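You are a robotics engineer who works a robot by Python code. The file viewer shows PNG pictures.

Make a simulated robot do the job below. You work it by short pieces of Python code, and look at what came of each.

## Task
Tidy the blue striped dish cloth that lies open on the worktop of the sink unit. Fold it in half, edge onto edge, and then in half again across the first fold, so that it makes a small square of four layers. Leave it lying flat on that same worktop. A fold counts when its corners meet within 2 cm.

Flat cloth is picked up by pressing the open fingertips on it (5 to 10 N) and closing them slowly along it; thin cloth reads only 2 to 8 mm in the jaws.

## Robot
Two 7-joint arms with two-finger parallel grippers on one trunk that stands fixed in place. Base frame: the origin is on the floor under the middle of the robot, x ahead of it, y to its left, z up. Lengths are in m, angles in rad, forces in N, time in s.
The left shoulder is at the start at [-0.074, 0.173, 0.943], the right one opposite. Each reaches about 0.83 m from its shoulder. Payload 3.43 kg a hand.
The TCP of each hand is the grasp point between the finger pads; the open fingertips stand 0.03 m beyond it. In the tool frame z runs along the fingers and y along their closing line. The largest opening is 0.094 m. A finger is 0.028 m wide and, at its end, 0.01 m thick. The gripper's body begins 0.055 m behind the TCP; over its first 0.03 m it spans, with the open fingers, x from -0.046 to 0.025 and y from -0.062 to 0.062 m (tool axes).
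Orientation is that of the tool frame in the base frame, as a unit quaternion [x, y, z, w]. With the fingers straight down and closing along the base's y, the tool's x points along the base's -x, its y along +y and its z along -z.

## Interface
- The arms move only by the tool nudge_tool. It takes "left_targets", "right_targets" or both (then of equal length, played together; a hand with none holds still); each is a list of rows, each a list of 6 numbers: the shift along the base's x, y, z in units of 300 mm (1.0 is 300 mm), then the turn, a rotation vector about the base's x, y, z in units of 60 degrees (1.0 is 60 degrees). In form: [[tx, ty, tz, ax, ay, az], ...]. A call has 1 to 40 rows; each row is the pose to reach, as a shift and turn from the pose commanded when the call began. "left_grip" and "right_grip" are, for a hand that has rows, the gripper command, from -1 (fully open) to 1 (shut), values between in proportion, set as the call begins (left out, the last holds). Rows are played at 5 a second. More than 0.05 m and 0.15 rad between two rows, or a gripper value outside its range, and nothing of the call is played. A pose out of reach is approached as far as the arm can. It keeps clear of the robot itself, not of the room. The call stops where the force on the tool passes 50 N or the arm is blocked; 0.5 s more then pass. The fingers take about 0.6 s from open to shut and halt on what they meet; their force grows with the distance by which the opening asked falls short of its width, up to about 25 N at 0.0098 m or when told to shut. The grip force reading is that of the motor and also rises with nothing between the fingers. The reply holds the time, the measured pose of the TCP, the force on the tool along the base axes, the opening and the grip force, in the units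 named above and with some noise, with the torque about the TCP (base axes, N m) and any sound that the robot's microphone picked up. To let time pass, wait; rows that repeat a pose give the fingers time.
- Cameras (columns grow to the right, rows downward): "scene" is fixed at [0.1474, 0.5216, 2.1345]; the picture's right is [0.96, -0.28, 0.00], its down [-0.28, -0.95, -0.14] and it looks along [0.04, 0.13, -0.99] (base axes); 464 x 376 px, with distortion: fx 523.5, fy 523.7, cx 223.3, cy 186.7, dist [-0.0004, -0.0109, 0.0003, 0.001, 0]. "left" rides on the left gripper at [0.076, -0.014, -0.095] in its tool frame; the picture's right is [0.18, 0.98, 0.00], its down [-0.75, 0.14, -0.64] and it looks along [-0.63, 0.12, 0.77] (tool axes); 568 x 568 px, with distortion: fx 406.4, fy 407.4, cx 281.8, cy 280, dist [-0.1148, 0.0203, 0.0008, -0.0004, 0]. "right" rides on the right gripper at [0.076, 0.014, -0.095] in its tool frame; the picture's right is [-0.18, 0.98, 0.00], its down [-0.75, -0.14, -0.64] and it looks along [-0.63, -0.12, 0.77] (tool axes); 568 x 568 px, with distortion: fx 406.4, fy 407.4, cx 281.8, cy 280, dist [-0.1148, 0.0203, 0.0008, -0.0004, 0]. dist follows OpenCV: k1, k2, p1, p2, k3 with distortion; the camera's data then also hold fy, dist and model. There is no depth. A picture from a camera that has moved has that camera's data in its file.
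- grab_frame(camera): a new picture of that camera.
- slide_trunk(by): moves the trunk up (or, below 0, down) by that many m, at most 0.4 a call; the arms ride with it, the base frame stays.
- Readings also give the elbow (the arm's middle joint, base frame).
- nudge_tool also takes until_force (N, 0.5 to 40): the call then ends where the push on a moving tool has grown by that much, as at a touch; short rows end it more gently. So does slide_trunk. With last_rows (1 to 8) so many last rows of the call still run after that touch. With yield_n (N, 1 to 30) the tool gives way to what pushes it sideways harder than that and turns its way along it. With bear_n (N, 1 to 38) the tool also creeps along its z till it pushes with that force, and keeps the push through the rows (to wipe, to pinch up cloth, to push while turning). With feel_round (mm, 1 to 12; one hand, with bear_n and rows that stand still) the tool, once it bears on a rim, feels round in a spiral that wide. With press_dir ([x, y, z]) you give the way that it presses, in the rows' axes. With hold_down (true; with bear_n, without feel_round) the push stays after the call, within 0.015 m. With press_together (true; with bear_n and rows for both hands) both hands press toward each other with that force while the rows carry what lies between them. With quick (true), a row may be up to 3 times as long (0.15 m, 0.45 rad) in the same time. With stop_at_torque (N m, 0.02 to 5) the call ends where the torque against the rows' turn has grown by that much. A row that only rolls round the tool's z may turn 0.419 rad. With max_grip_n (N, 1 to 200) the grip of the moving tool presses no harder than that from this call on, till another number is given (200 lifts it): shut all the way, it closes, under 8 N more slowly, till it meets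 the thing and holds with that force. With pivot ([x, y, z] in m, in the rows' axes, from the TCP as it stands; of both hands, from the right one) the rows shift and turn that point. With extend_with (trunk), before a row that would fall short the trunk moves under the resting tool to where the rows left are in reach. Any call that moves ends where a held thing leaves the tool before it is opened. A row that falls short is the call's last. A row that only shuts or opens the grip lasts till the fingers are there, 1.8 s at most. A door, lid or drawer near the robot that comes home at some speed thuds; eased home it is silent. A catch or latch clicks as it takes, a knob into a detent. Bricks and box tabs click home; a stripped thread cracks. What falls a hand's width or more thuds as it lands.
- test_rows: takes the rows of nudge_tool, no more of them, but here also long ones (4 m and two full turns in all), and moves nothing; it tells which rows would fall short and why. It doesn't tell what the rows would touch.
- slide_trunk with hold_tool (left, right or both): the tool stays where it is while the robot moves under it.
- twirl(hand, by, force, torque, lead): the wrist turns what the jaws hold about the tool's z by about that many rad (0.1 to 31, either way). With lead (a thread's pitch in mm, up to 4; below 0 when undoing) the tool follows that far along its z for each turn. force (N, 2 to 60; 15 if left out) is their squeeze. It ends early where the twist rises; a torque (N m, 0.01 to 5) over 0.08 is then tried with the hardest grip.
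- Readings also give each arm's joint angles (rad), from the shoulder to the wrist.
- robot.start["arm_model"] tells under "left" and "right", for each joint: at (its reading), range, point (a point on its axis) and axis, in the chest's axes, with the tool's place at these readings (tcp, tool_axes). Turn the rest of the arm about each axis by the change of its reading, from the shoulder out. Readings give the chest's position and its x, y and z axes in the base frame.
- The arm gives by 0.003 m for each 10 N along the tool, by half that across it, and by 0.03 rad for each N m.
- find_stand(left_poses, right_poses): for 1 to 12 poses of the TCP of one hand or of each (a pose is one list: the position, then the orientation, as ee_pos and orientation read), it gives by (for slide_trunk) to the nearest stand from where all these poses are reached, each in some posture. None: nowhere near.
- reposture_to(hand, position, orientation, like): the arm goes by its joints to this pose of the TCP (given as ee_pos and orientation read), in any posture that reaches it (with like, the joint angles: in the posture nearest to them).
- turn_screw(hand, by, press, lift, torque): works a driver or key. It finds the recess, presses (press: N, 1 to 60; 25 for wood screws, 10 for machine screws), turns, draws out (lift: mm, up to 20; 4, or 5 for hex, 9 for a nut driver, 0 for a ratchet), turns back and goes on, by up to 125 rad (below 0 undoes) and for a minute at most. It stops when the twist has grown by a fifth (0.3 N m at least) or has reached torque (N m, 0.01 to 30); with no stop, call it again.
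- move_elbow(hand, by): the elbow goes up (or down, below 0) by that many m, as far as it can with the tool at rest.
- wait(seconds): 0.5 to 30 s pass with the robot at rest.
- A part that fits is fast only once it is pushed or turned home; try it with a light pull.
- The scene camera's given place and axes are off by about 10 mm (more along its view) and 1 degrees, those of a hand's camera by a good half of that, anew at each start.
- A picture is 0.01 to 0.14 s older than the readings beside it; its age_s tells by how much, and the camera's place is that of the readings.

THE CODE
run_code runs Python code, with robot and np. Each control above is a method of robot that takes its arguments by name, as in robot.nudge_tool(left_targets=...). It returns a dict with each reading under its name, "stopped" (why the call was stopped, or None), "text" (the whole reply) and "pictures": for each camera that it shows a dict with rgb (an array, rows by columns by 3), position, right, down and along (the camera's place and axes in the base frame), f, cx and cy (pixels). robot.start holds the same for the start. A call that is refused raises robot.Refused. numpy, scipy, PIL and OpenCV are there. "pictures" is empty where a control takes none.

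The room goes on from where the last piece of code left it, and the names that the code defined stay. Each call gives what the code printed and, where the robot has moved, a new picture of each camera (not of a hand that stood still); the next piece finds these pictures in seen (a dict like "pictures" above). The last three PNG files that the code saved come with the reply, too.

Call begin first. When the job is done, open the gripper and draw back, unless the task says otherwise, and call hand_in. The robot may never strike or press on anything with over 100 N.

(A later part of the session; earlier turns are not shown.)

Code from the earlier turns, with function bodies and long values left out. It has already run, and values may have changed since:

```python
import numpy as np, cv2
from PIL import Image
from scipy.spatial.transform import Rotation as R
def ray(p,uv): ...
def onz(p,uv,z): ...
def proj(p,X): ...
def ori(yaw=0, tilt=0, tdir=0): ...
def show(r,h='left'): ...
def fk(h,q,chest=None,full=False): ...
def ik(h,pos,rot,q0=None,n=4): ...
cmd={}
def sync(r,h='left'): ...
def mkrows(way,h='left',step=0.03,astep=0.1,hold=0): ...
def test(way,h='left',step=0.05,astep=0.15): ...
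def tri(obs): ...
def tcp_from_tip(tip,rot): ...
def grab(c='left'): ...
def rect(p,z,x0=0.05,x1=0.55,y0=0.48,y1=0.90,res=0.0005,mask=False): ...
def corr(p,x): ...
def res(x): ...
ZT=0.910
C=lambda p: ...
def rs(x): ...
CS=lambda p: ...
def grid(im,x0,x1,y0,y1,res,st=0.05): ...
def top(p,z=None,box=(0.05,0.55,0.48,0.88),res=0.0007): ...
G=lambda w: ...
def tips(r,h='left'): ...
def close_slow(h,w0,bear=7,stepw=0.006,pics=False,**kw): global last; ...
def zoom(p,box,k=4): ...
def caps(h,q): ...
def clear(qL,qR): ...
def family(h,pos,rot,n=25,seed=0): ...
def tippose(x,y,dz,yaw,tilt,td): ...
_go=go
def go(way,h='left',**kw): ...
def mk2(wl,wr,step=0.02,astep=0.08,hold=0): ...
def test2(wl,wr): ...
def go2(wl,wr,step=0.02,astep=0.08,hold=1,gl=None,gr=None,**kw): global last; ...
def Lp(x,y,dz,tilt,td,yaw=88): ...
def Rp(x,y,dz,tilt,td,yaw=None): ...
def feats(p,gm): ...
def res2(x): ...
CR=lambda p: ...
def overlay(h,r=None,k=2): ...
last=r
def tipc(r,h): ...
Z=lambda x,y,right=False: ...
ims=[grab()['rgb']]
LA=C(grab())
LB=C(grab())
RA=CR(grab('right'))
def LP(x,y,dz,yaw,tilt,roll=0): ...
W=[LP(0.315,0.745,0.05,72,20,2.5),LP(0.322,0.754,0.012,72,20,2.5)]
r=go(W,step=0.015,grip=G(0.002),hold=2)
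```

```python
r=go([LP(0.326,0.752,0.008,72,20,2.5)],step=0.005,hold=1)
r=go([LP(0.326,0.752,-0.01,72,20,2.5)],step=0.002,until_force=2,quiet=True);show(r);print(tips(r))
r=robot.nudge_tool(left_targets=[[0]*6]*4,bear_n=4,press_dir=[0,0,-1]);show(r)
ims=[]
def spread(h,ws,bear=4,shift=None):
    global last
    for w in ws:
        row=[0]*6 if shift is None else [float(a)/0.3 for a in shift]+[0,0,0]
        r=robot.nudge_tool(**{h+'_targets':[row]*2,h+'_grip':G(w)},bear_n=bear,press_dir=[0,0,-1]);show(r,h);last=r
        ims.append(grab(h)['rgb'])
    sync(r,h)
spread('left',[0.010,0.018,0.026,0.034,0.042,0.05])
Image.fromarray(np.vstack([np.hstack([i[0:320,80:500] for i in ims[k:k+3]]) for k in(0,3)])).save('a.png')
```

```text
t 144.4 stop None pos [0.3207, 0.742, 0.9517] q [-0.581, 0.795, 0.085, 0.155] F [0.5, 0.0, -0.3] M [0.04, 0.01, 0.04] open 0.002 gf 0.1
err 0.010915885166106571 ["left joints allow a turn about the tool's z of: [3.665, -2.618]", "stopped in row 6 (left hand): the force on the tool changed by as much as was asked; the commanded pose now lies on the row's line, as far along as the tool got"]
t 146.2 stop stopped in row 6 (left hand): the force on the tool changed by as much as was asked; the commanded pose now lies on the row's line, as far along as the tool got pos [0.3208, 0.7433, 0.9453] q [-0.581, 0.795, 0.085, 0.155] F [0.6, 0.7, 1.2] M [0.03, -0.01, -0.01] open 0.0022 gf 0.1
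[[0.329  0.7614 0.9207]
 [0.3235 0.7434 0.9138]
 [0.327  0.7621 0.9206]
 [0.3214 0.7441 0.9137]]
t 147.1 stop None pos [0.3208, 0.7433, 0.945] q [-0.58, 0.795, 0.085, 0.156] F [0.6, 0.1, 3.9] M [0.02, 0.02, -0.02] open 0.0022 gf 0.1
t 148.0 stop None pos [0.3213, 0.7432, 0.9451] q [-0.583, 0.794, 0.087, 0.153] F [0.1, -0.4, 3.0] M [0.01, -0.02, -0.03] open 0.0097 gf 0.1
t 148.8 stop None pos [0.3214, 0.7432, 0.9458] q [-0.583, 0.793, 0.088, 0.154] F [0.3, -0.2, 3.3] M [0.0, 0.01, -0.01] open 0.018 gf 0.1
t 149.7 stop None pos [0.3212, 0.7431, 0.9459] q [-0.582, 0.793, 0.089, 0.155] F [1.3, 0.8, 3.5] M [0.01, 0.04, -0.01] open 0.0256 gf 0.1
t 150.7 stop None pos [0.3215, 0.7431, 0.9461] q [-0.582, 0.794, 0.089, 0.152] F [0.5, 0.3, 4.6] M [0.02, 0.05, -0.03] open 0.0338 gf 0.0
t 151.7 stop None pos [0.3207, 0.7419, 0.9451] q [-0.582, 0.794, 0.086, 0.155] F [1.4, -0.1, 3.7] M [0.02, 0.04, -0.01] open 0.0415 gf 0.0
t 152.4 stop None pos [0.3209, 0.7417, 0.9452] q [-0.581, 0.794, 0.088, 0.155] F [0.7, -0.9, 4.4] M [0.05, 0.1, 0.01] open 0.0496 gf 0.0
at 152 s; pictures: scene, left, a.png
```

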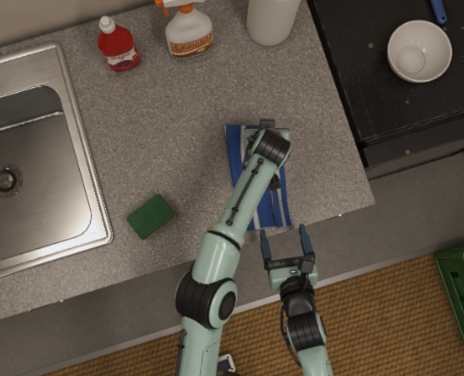

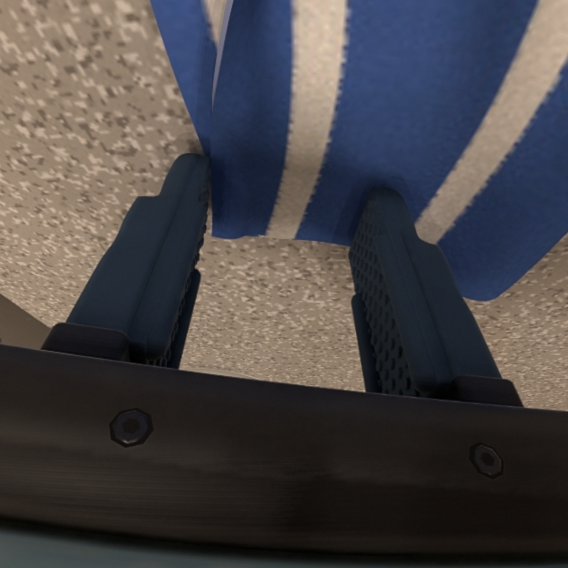

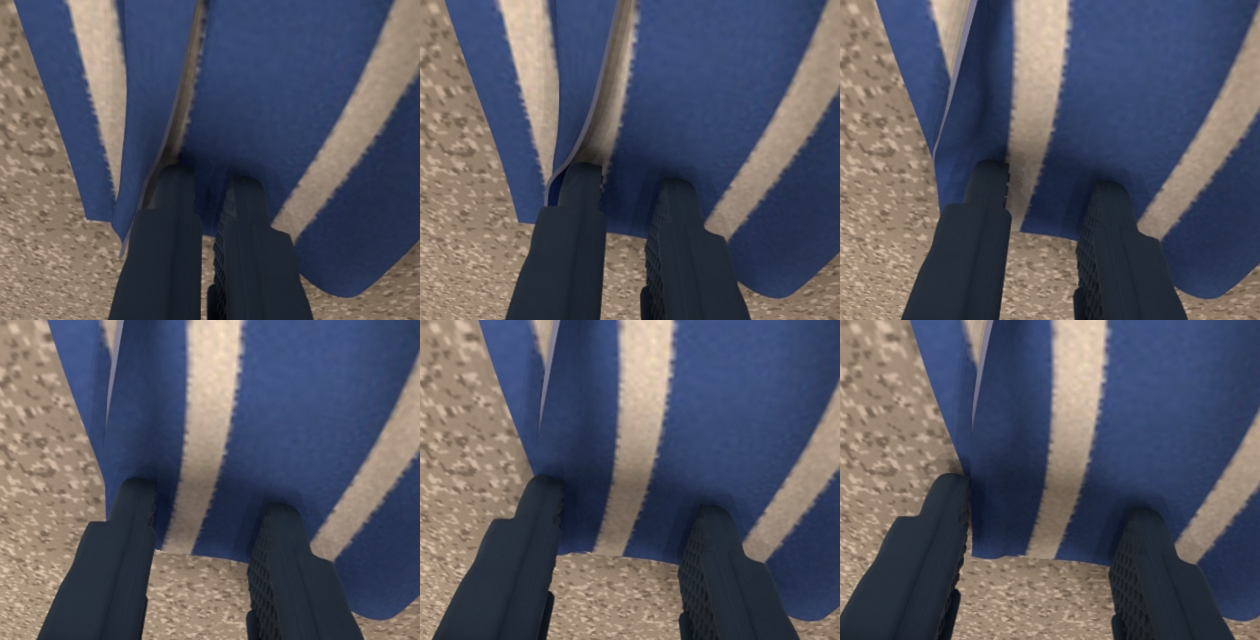

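```python
r=go([LP(0.326,0.752,0.04,72,20,2.5)],step=0.008,hold=1)
a=grab()
r=go([LP(0.29,0.66,0.10,72,5,0)],step=0.02,hold=2,grip=G(0.08))
LA=C(grab());RA=CR(grab('right'))
Image.fromarray(np.hstack([zoom(a,(100,0,480,380),2),zoom(LA,(100,0,480,380),2)])).save('a.png')
Image.fromarray(np.hstack([top(LA,ZT+.004,box=(0.15,0.45,0.48,0.85),res=0.0005),top(RA,ZT+.004,box=(0.15,0.45,0.48,0.85),res=0.0005)])).save('t.png')
```

```text
t 153.9 stop None pos [0.3218, 0.744, 0.9826] q [-0.582, 0.794, 0.085, 0.152] F [-0.1, -0.3, -0.3] M [0.02, 0.02, -0.03] open 0.0496 gf 0.1
t 155.7 stop None pos [0.2893, 0.6566, 1.042] q [-0.589, 0.807, 0.023, 0.036] F [0.5, -0.1, 0.8] M [0.01, -0.01, 0.0] open 0.0796 gf 0.0
at 156 s; pictures: scene, left, a.png, t.png
```

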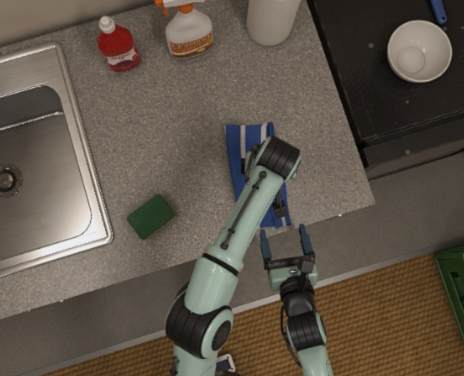

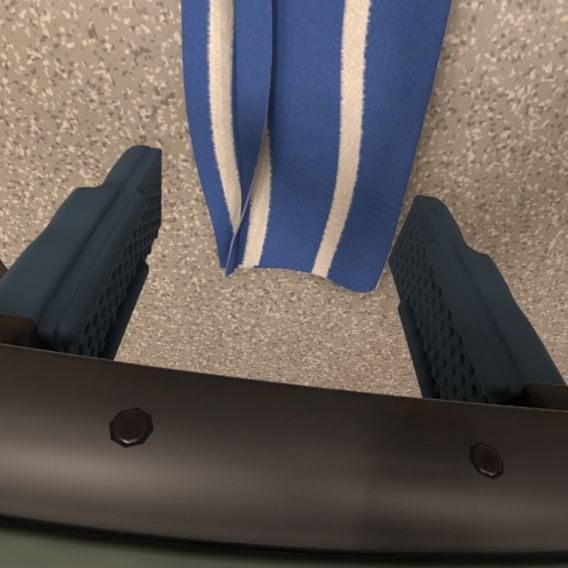

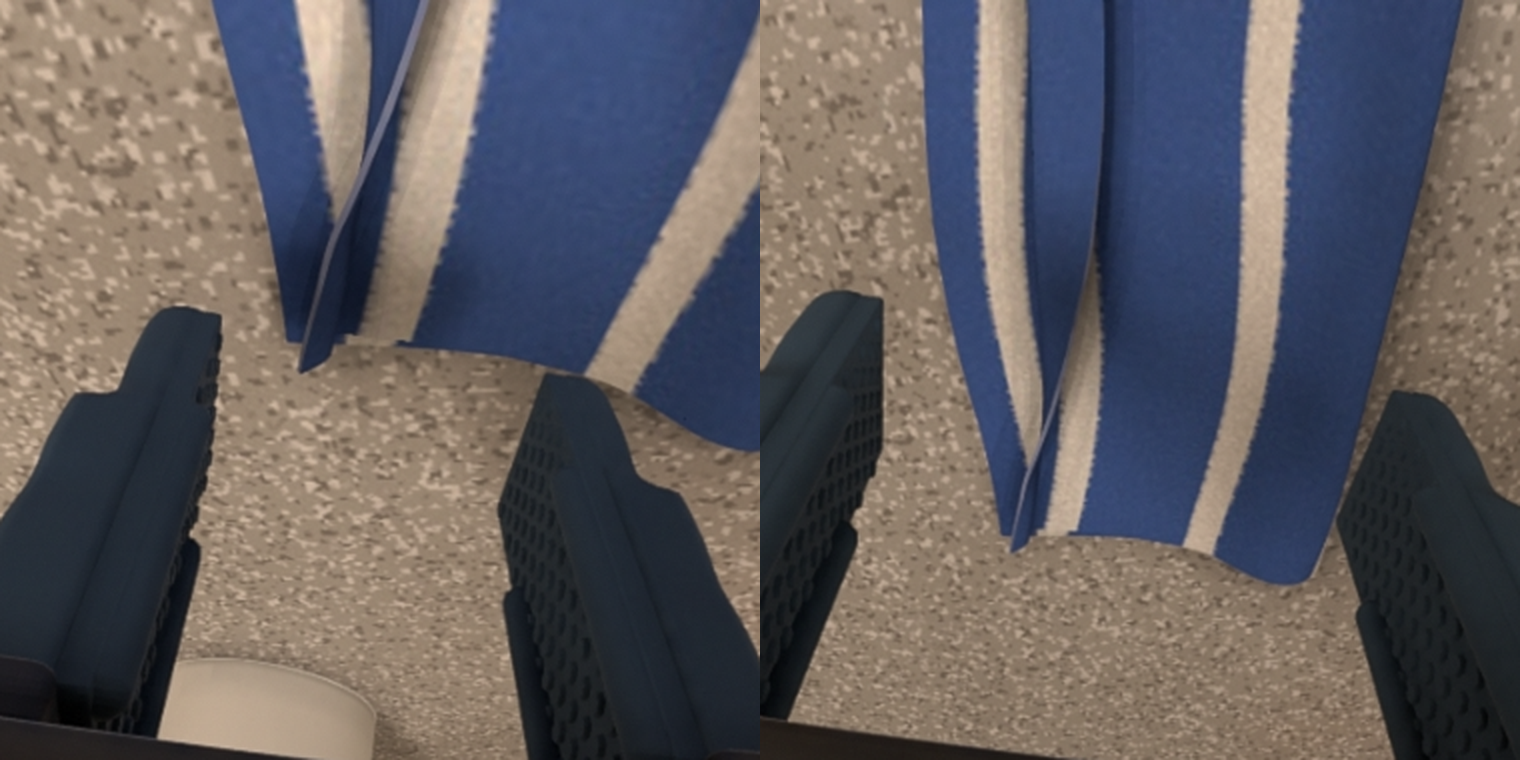

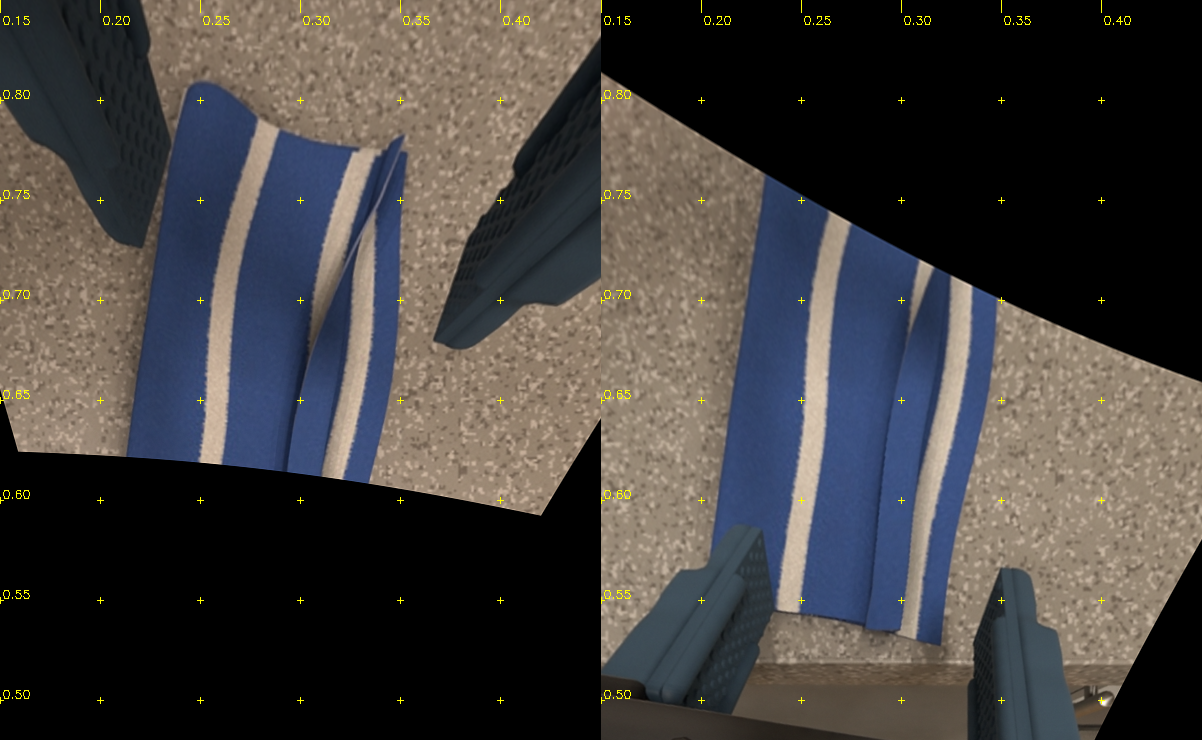

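```python
def stroke(x,y,yaw,tilt=0,roll=2.5,ws=(0.010,0.018,0.026,0.034,0.042,0.05),shift=None):
    global ims
    r=go([LP(x,y,0.03,yaw,tilt,roll)],step=0.02,grip=G(0.002),hold=2,quiet=True)
    r=go([LP(x,y,0.009,yaw,tilt,roll)],step=0.007,hold=1,quiet=True)
    r=go([LP(x,y,-0.01,yaw,tilt,roll)],step=0.002,until_force=2,quiet=True);print(tipc(r,'left'))
    r=robot.nudge_tool(left_targets=[[0]*6]*4,bear_n=4,press_dir=[0,0,-1]);show(r)
    ims=[grab()['rgb']]
    spread('left',ws,shift=shift)
    Image.fromarray(np.vstack([np.hstack([i[0:320,80:500] for i in ims[-6:][k:k+3]]) for k in(0,3)])).save('a.png')
stroke(0.284,0.675,82,ws=(0.010,0.019,0.028,0.037,0.046,0.055))
```

```text
err 0.009434998514195322 ["left joints allow a turn about the tool's z of: [3.84, -2.618]", "stopped in row 7 (left hand): the force on the tool changed by as much as was asked; the commanded pose now lies on the row's line, as far along as the tool got"]
[0.283  0.674  0.9113]
t 161.2 stop None pos [0.2816, 0.6742, 0.941] q [-0.655, 0.755, -0.018, 0.016] F [0.4, 1.0, 3.0] M [-0.01, 0.04, 0.0] open 0.0019 gf 0.1
t 162.0 stop None pos [0.2818, 0.6742, 0.9412] q [-0.655, 0.755, -0.018, 0.016] F [1.2, 0.6, 4.6] M [0.0, 0.06, 0.0] open 0.0093 gf 0.2
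t 162.8 stop None pos [0.2819, 0.674, 0.9414] q [-0.655, 0.755, -0.015, 0.017] F [1.1, 0.0, 4.4] M [0.0, 0.06, -0.02] open 0.0185 gf 0.1
t 163.6 stop None pos [0.282, 0.6739, 0.9415] q [-0.655, 0.755, -0.015, 0.016] F [0.5, 0.1, 4.5] M [0.06, 0.09, 0.0] open 0.0275 gf 0.0
t 164.5 stop None pos [0.2819, 0.6738, 0.9417] q [-0.654, 0.756, -0.013, 0.016] F [0.7, -0.2, 3.8] M [0.0, 0.09, -0.01] open 0.0374 gf 0.0
t 165.4 stop None pos [0.2831, 0.6743, 0.9432] q [-0.655, 0.756, -0.013, 0.016] F [0.7, 0.5, 3.9] M [0.0, 0.12, 0.0] open 0.046 gf 0.0
t 166.2 stop None pos [0.2828, 0.6742, 0.9436] q [-0.655, 0.756, -0.015, 0.017] F [0.7, -0.2, 4.3] M [-0.03, 0.12, -0.03] open 0.0548 gf 0.1
at 166 s; pictures: scene, left, a.png
```

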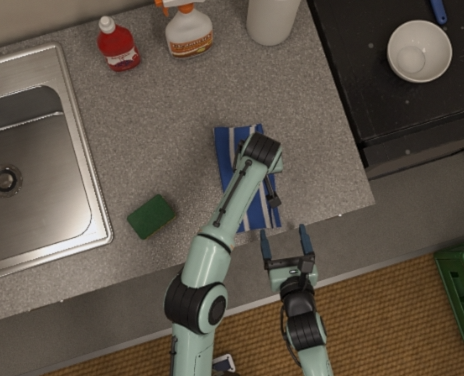

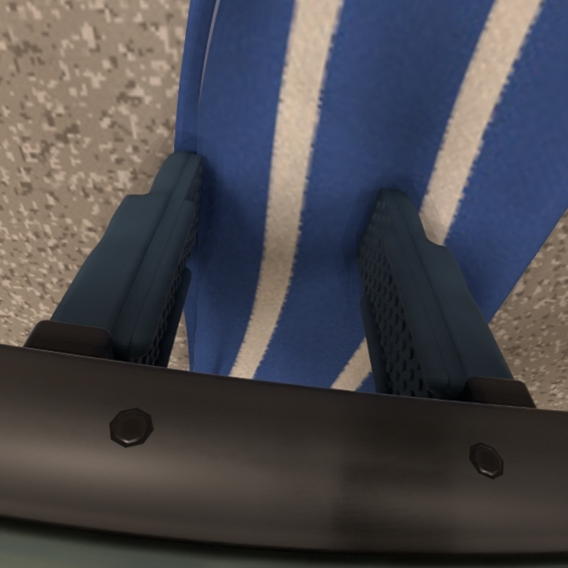

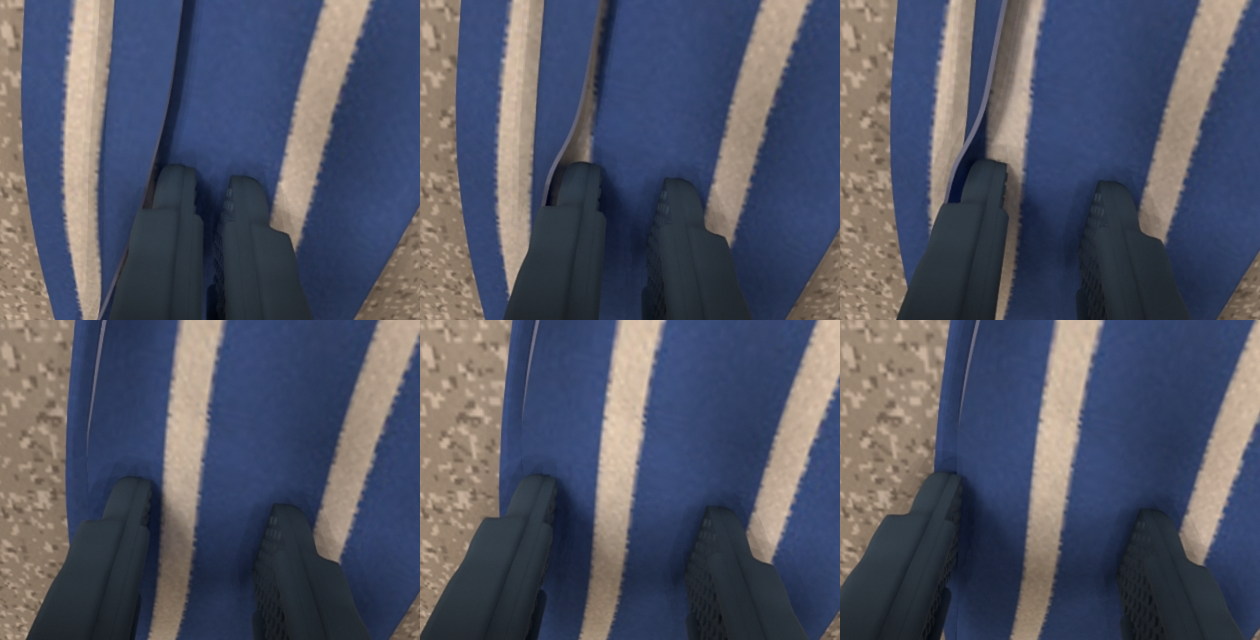

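```python
r=go([LP(0.284,0.675,0.04,82,0,2.5)],step=0.008,hold=1)
r=go([LP(0.265,0.60,0.13,80,0,0)],step=0.02,hold=2,grip=G(0.094))
LA=C(grab());RA=CR(grab('right'))
Image.fromarray(np.hstack([zoom(RA,(100,0,480,380),2),zoom(LA,(100,0,480,380),2)])).save('a.png')
Image.fromarray(np.hstack([top(LA,ZT+.004,box=(0.12,0.42,0.48,0.85),res=0.0005),top(RA,ZT+.004,box=(0.12,0.42,0.48,0.85),res=0.0005)])).save('t.png')
```

```text
t 167.8 stop None pos [0.2808, 0.6768, 0.9803] q [-0.657, 0.753, -0.017, 0.013] F [-0.4, 0.5, -0.4] M [0.0, 0.04, 0.01] open 0.055 gf 0.0
t 169.8 stop None pos [0.269, 0.5991, 1.0714] q [-0.643, 0.766, -0.002, -0.002] F [0.5, 0.2, 0.0] M [-0.02, -0.02, 0.04] open 0.0939 gf 0.1
at 170 s; pictures: scene, left, a.png, t.png
```

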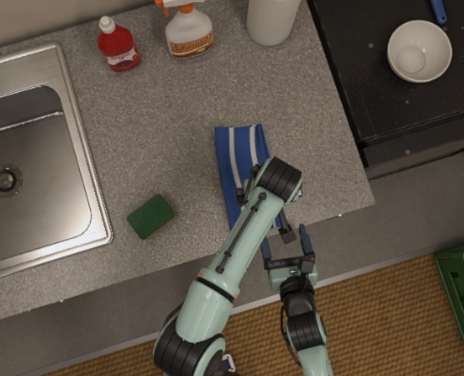

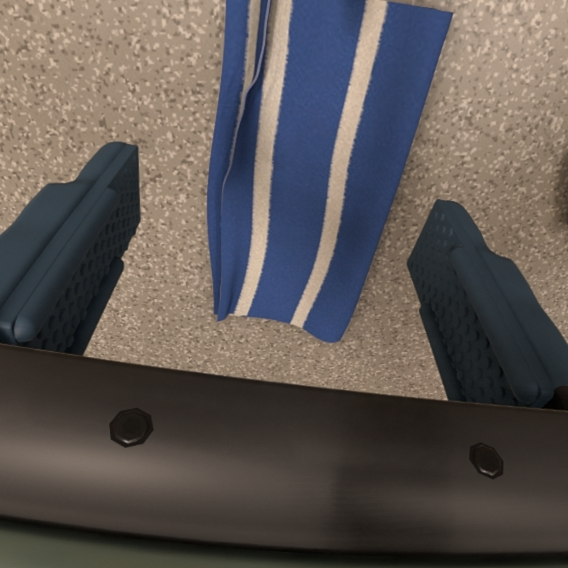

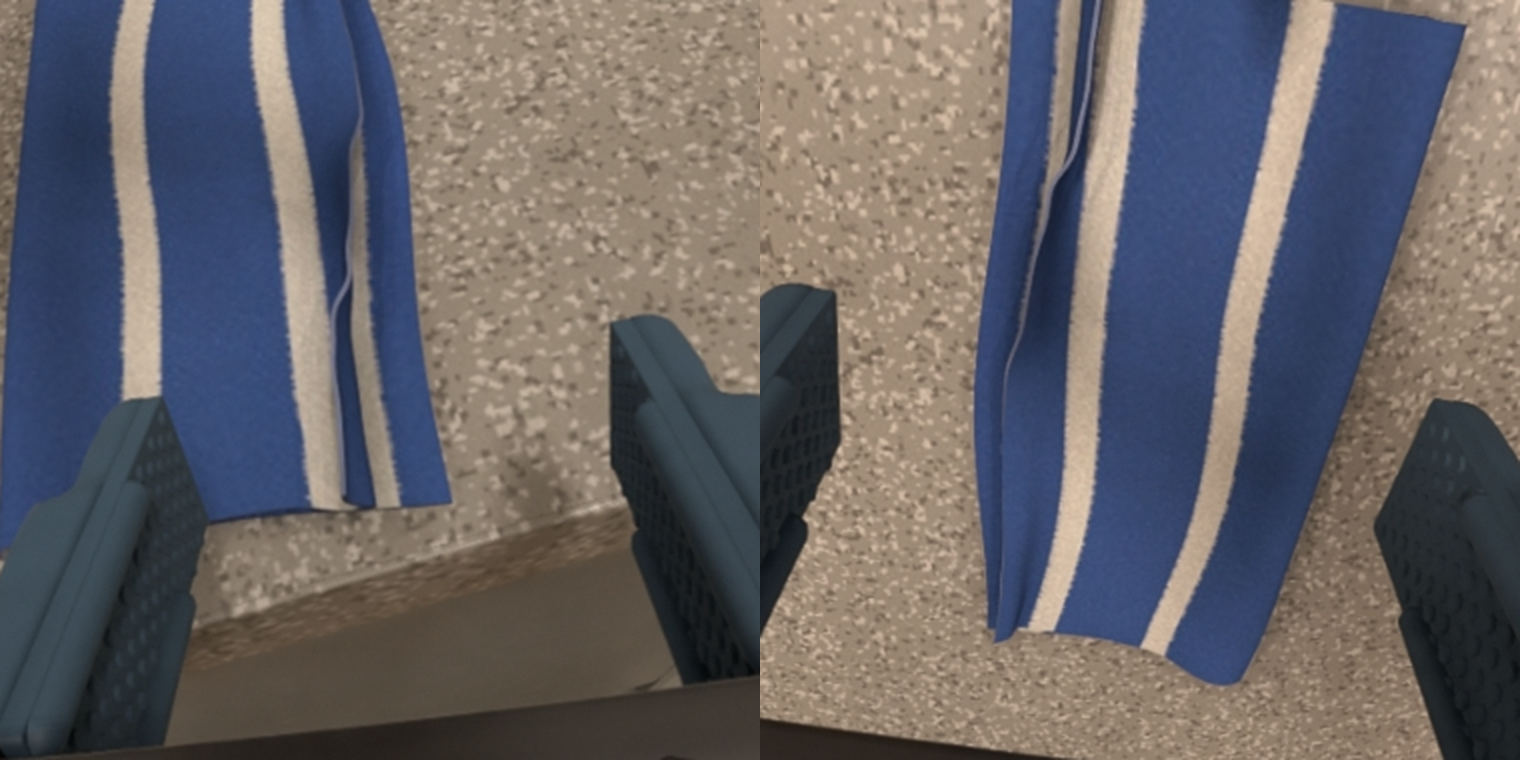

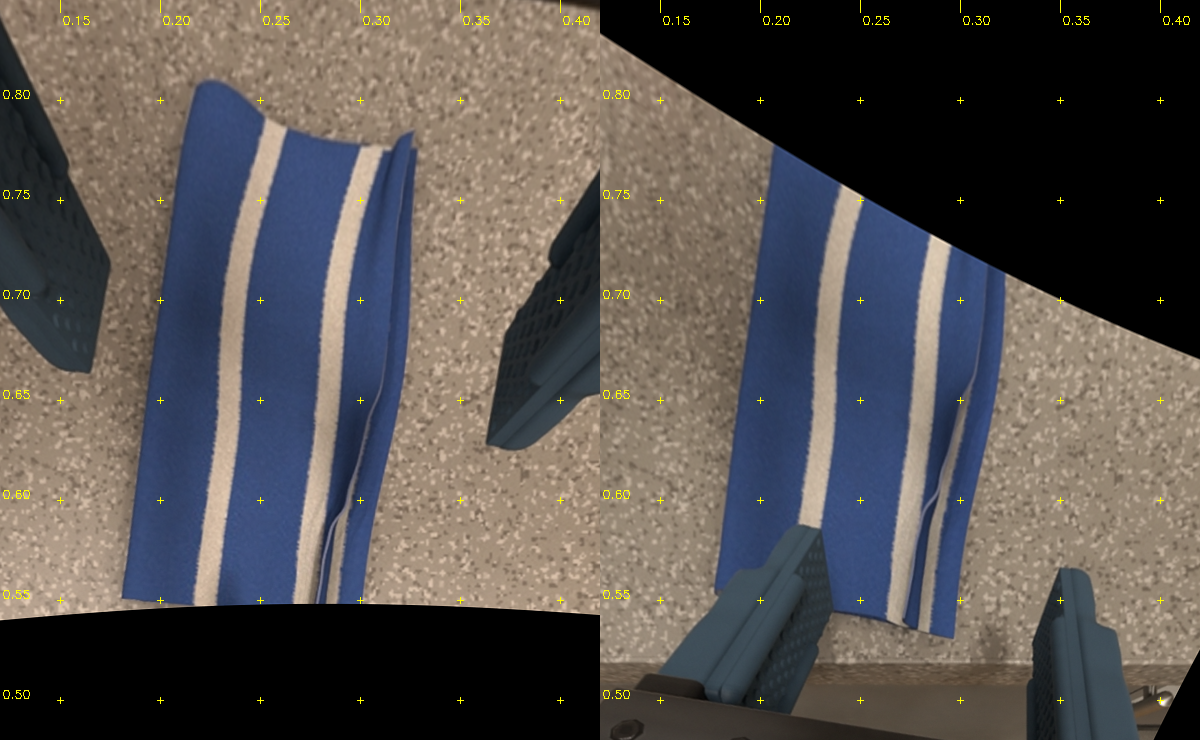

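```python
r=go([Rp(0.33,0.42,0.08,58,81),Rp(0.38,0.25,0.12,55,75)],'right',step=0.025,hold=1)
eu=np.array([np.cos(np.radians(-8)),np.sin(np.radians(-8)),0])
stroke(0.257,0.572,82,ws=(0.010,0.018,0.026,0.034,0.042,0.048),shift=eu*0.002)
```

```text
t 172.9 stop None pos [0.3733, 0.2289, 1.0569] q [0.703, 0.542, 0.366, -0.28] F [-0.1, 0.5, 0.1] M [0.0, 0.02, -0.01] open 0.0751 gf 0.0
err 0.011577431414679054 ["left joints allow a turn about the tool's z of: [4.189, -2.443]", "stopped in row 6 (left hand): the force on the tool changed by as much as was asked; the commanded pose now lies on the row's line, as far along as the tool got"]
[0.2548 0.573  0.9133]
t 178.4 stop None pos [0.2536, 0.5732, 0.943] q [-0.656, 0.755, -0.015, 0.016] F [-0.3, 0.8, 4.4] M [0.03, 0.05, 0.04] open 0.0017 gf 0.1
t 179.0 stop None pos [0.2559, 0.5724, 0.9409] q [-0.656, 0.755, -0.016, 0.012] F [-0.5, 0.4, 3.2] M [-0.01, 0.06, -0.03] open 0.0093 gf 0.3
t 180.1 stop None pos [0.258, 0.5727, 0.943] q [-0.656, 0.754, -0.017, 0.013] F [-2.1, -0.2, 4.4] M [0.01, 0.09, 0.0] open 0.0158 gf 0.3
t 180.8 stop None pos [0.2603, 0.5714, 0.9435] q [-0.657, 0.754, -0.014, 0.013] F [-1.0, 0.6, 4.3] M [-0.05, 0.11, 0.01] open 0.0257 gf 0.2
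t 181.4 stop None pos [0.2622, 0.5723, 0.9441] q [-0.654, 0.756, -0.016, 0.015] F [-1.0, 0.3, 5.1] M [0.01, 0.13, 0.0] open 0.0339 gf 0.1
t 182.0 stop None pos [0.2635, 0.5716, 0.9432] q [-0.654, 0.756, -0.015, 0.014] F [-0.7, -0.7, 5.2] M [0.0, 0.11, 0.0] open 0.0424 gf 0.5
t 182.8 stop None pos [0.2659, 0.572, 0.9437] q [-0.654, 0.756, -0.016, 0.015] F [-1.5, 0.6, 4.6] M [0.0, 0.2, 0.0] open 0.0483 gf 0.4
at 183 s; pictures: scene, right, left, a.png
```

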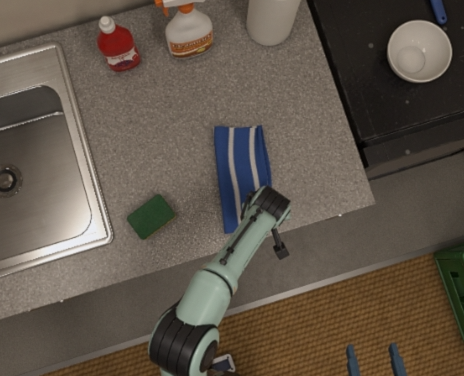

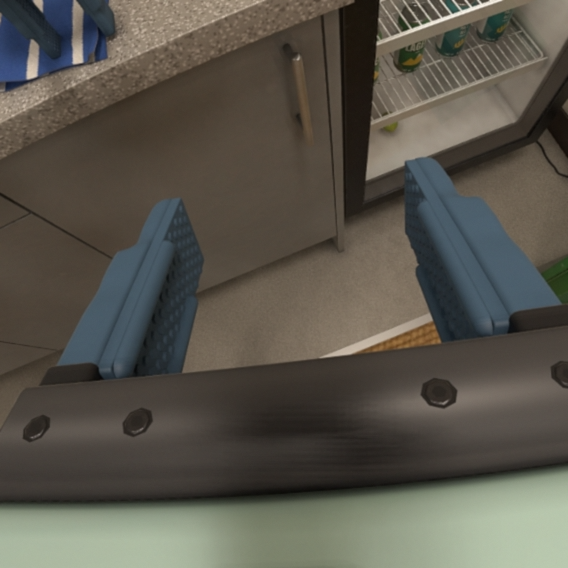

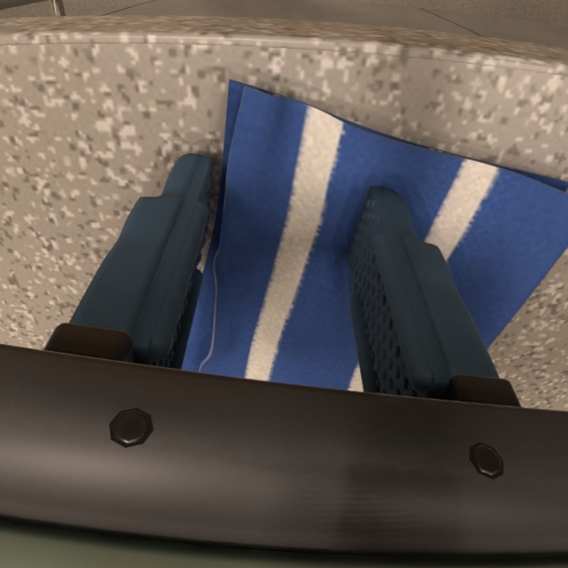

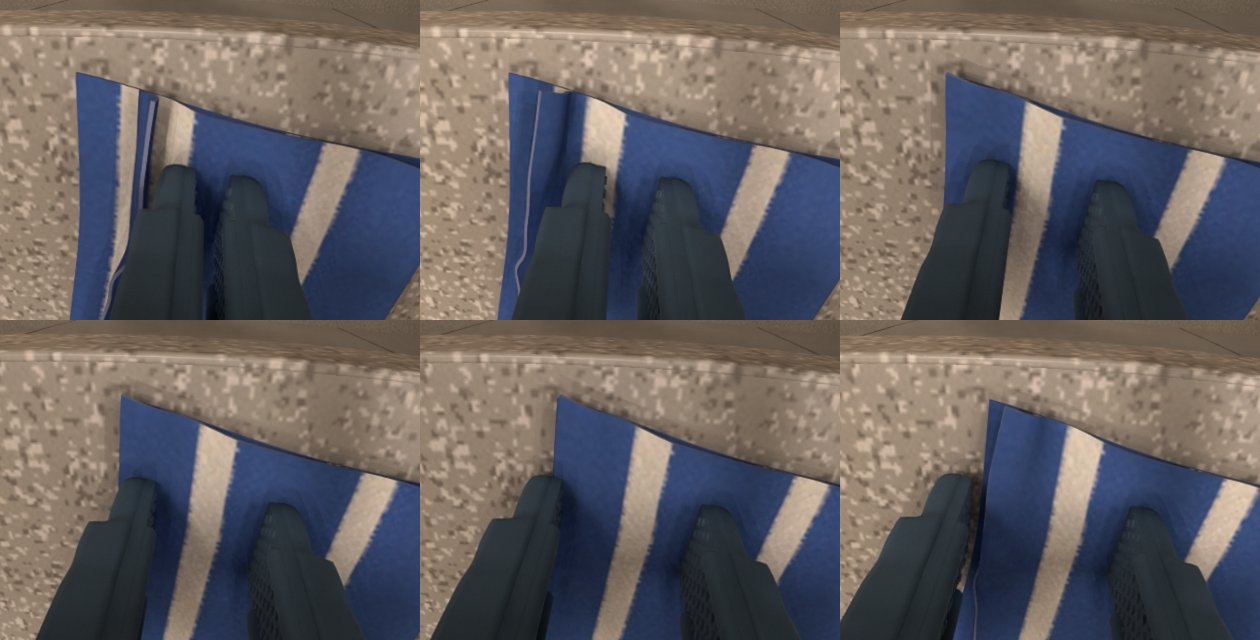

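```python
r=go([LP(0.266,0.572,0.04,82,0,2.5)],step=0.008,hold=1)
r=go([LP(0.25,0.56,0.14,80,0,0)],step=0.02,hold=2,grip=G(0.094))
LA=C(grab())
r=go([LP(0.19,0.65,0.14,0,0,0)],step=0.02,hold=2)
LB=C(grab())
Image.fromarray(np.hstack([zoom(LA,(100,0,480,380),2),zoom(LB,(100,0,480,380),2)])).save('a.png')
Image.fromarray(np.hstack([top(LA,ZT+.004,box=(0.12,0.42,0.48,0.85),res=0.0005),top(LB,ZT+.004,box=(0.12,0.42,0.48,0.85),res=0.0005)])).save('t.png')
```

```text
t 184.4 stop None pos [0.2656, 0.571, 0.9803] q [-0.657, 0.754, -0.02, 0.012] F [-0.2, 0.0, -0.7] M [0.03, 0.0, 0.02] open 0.0482 gf 0.1
t 186.1 stop None pos [0.249, 0.5598, 1.0828] q [-0.644, 0.765, -0.001, 0.001] F [-0.3, -0.2, 0.0] M [0.0, 0.01, 0.02] open 0.0941 gf 0.0
t 189.4 stop None pos [0.1897, 0.6518, 1.0813] q [0.002, 1.0, 0.0, 0.004] F [0.8, -1.0, 1.3] M [-0.04, 0.0, -0.01] open 0.0941 gf 0.1
at 189 s; pictures: scene, left, a.png, t.png
```

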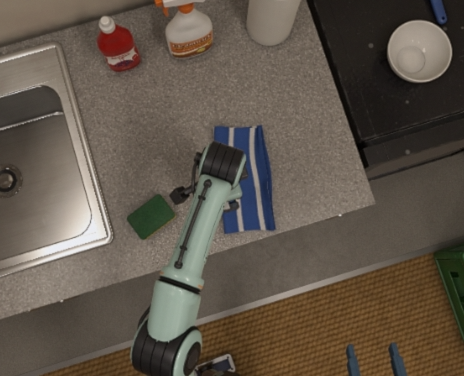

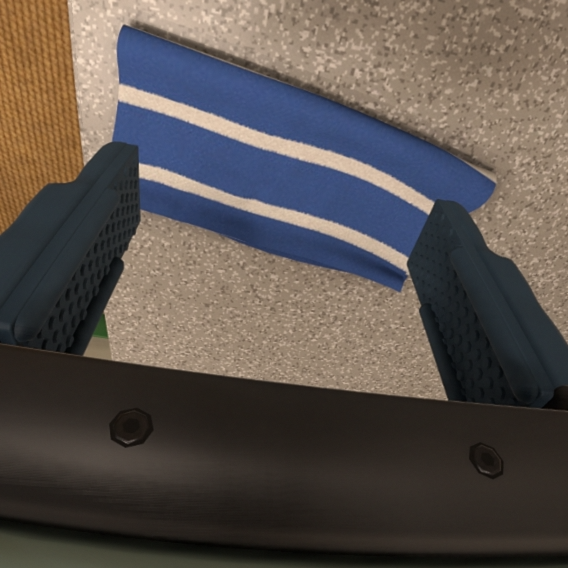

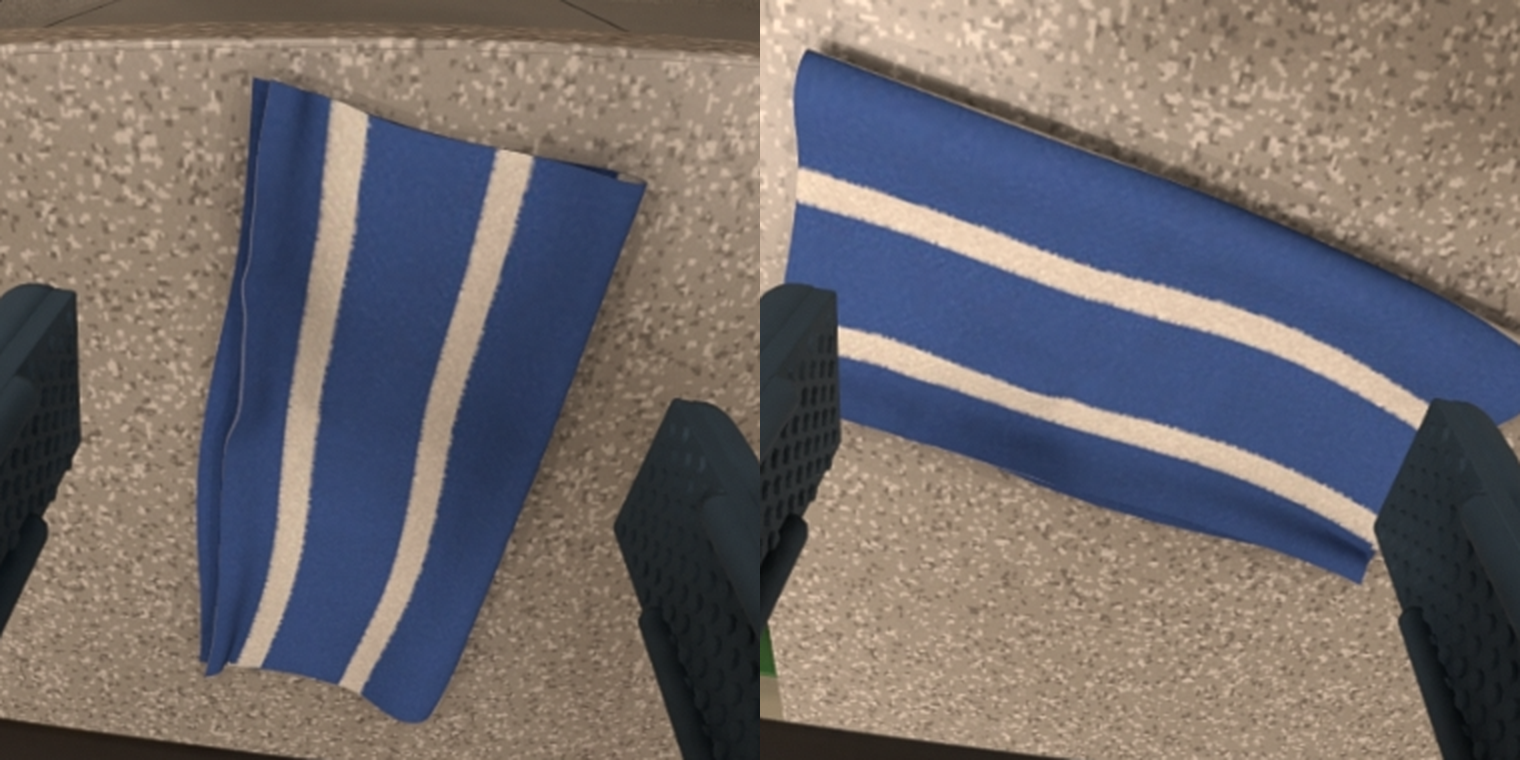

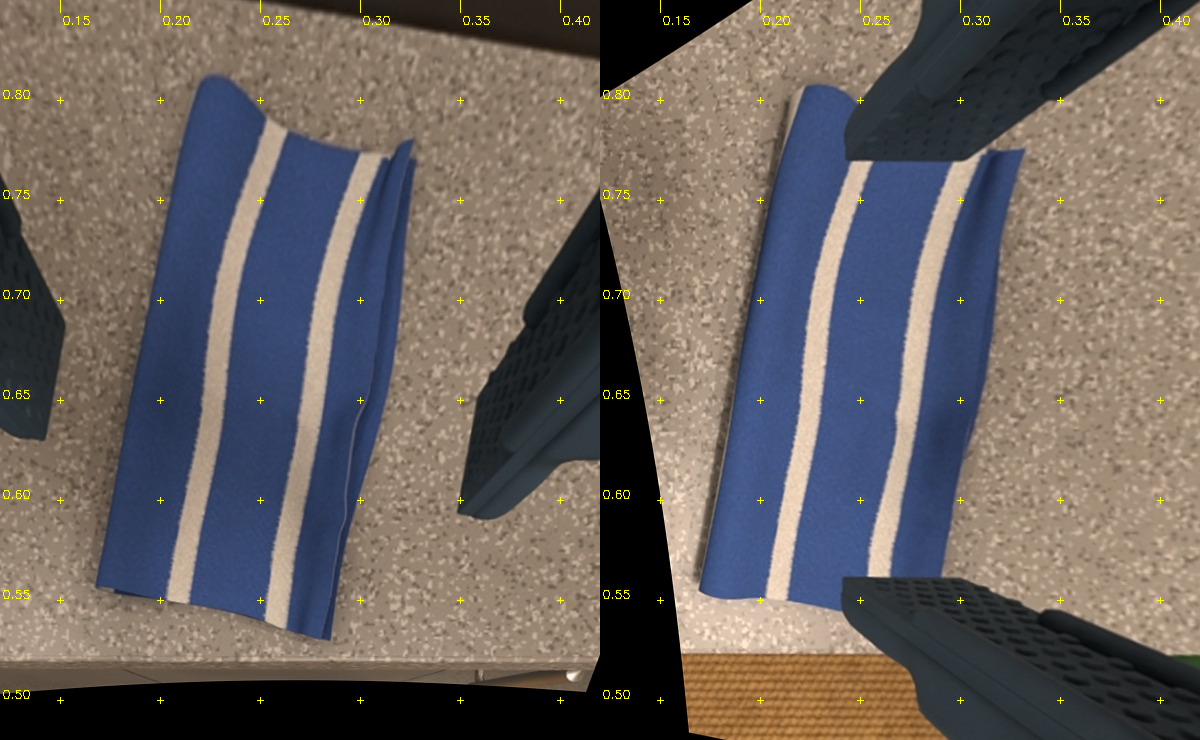

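```python
def tap(x,y,yaw,tilt=0,F=8,up=0.03,n=5):
    r=go([LP(x,y,up,yaw,tilt)],step=0.02,hold=1,quiet=True)
    r=go([LP(x,y,0.006,yaw,tilt)],step=0.005,hold=1,quiet=True)
    r=_go([LP(x,y,-0.008,yaw,tilt)],step=0.002,until_force=2,quiet=True)
    r=robot.nudge_tool(left_targets=[[0]*6]*n,bear_n=F,press_dir=[0,0,-1]);sync(r);print(tipc(r,'left'),r['left_force'],r['left_moment'])
    im=grab()['rgb']
    p,rr=cmd['left']
    r=go([(p+[0,0,up],rr)],step=0.008,hold=1,quiet=True)
    return im
ev=np.array([0.19,0.982]);eu2=np.array([0.982,-0.19]);o=np.array([0.169,0.556])
ims=[]
for v,tl in((0.03,0),(0.08,0),(0.13,0),(0.18,5),(0.225,13)):
    x,y=o+v*ev+0.058*eu2
    ims.append(tap(x,y,79,tl))
r=go([LP(0.25,0.56,0.14,80,0,0)],step=0.02,hold=2)
LA=C(grab())
Image.fromarray(np.hstack([cv2.resize(i[:400],None,fx=0.6,fy=0.6) for i in ims])).save('a.png')
Image.fromarray(np.hstack([top(LA,ZT+.004,box=(0.12,0.42,0.48,0.85),res=0.0005),zoom(LA,(100,0,480,370),2)])).save('t.png')
```

```text
err 0.008817002665305173 ["left joints allow a turn about the tool's z of: [4.189, -2.443]", "stopped in row 5 (left hand): the force on the tool changed by as much as was asked; the commanded pose now lies on the row's line, as far along as the tool got"]
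[0.2316 0.5737 0.9125] [-1.4, 0.1, 9.2] [-0.04, -0.16, -0.01]
err 0.008894983754903598 ["left joints allow a turn about the tool's z of: [3.84, -2.618]", "stopped in row 6 (left hand): the force on the tool changed by as much as was asked; the commanded pose now lies on the row's line, as far along as the tool got"]
[0.2419 0.6235 0.9123] [-1.8, -0.9, 6.6] [-0.05, -0.14, 0.03]
err 0.008840132125709367 ["left joints allow a turn about the tool's z of: [3.665, -2.793]", "stopped in row 5 (left hand): the force on the tool changed by as much as was asked; the commanded pose now lies on the row's line, as far along as the tool got"]
[0.2506 0.6737 0.9118] [-0.6, -0.5, 9.6] [0.03, 0.14, -0.01]
err 0.009324291472716045 ["left joints allow a turn about the tool's z of: [3.491, -2.793]", "stopped in row 5 (left hand): the force on the tool changed by as much as was asked; the commanded pose now lies on the row's line, as far along as the tool got"]
[0.2598 0.7213 0.9126] [0.1, 0.5, 8.7] [-0.04, 0.03, 0.02]
err 0.00863019044294801 ["left joints allow a turn about the tool's z of: [3.491, -2.618]", "stopped in row 5 (left hand): the force on the tool changed by as much as was asked; the commanded pose now lies on the row's line, as far along as the tool got"]
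[0.268 0.767 0.915] [0.1, 0.2, 8.3] [-0.01, 0.07, 0.02]
t 228.4 stop None pos [0.2496, 0.5599, 1.0817] q [-0.642, 0.767, 0.002, 0.004] F [0.1, 0.3, 0.5] M [-0.03, -0.01, -0.02] open 0.0941 gf 0.1
at 228 s; pictures: scene, left, a.png, t.png
```

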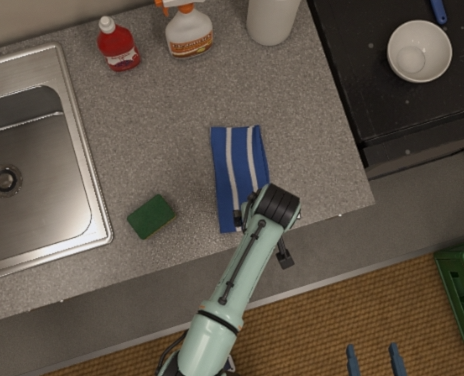

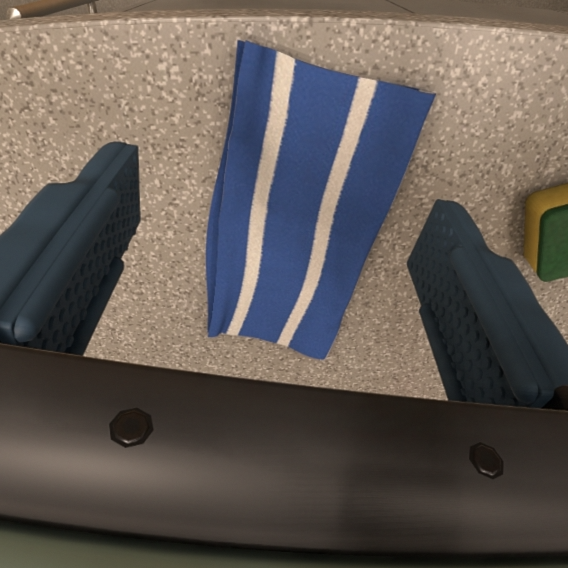

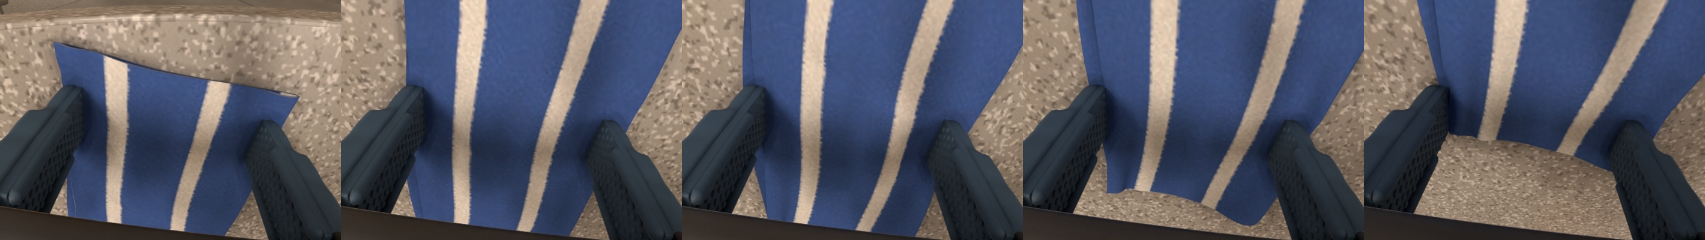

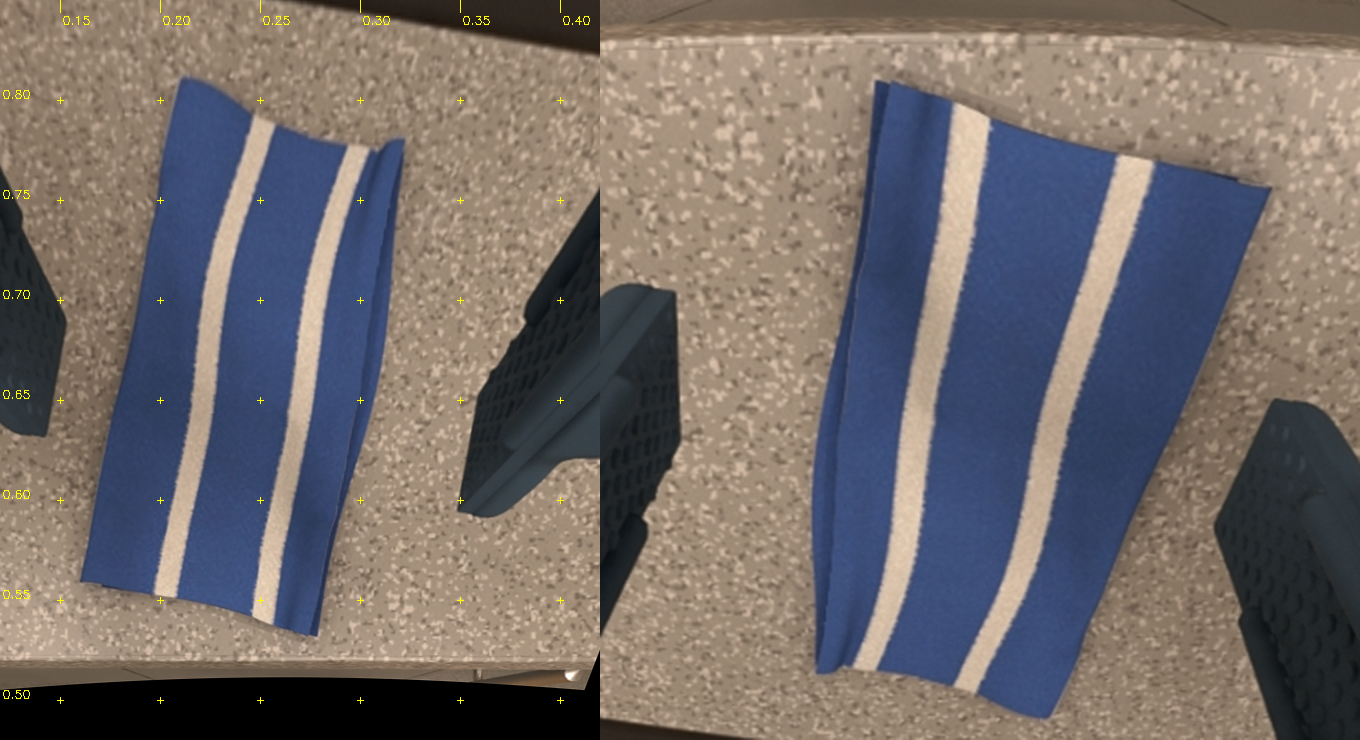

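```python
r=go([LP(0.238,0.645,0.03,78,0)],step=0.02,hold=1,grip=G(0.07),quiet=True)
r=go([LP(0.238,0.645,0.006,78,0)],step=0.006,hold=1,quiet=True)
r=_go([LP(0.238,0.645,-0.008,78,0)],step=0.002,until_force=2,quiet=True)
r=robot.nudge_tool(left_targets=[[0]*6]*4,bear_n=4,press_dir=[0,0,-1]);sync(r);show(r)
z=cmd['left'][0][2]
r=_go([([0.192,0.597,z],ori(90))],step=0.004,astep=0.02,hold=1,bear_n=4,press_dir=[0,0,-1])
p,rr=cmd['left']
r=go([(p+[0,0,0.03],rr)],step=0.008,hold=1,quiet=True)
r=go([LP(0.19,0.52,0.14,90,0,0)],step=0.02,hold=2,grip=-1)
LA=C(grab())
Image.fromarray(np.hstack([top(LA,ZT+.004,box=(0.05,0.35,0.45,0.82),res=0.0005),zoom(LA,(100,0,480,370),2)])).save('t.png')
```

```text
err 0.008207923001588145 ["left joints allow a turn about the tool's z of: [3.84, -2.793]", "stopped in row 6 (left hand): the force on the tool changed by as much as was asked; the commanded pose now lies on the row's line, as far along as the tool got"]
t 234.5 stop None pos [0.2377, 0.6452, 0.9419] q [-0.628, 0.778, 0.001, 0.001] F [-0.8, -0.5, 2.8] M [0.0, -0.03, 0.0] open 0.0697 gf 0.0
t 238.4 stop None pos [0.192, 0.5973, 0.9426] q [0.708, -0.707, -0.002, 0.001] F [0.7, 1.1, 5.0] M [0.02, -0.16, 0.02] open 0.0697 gf 0.1
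t 241.6 stop None pos [0.1872, 0.5195, 1.0843] q [0.708, -0.706, 0.002, -0.001] F [-0.3, -0.1, 0.3] M [0.05, -0.01, 0.02] open 0.0938 gf 0.1
at 242 s; pictures: scene, left, t.png
```

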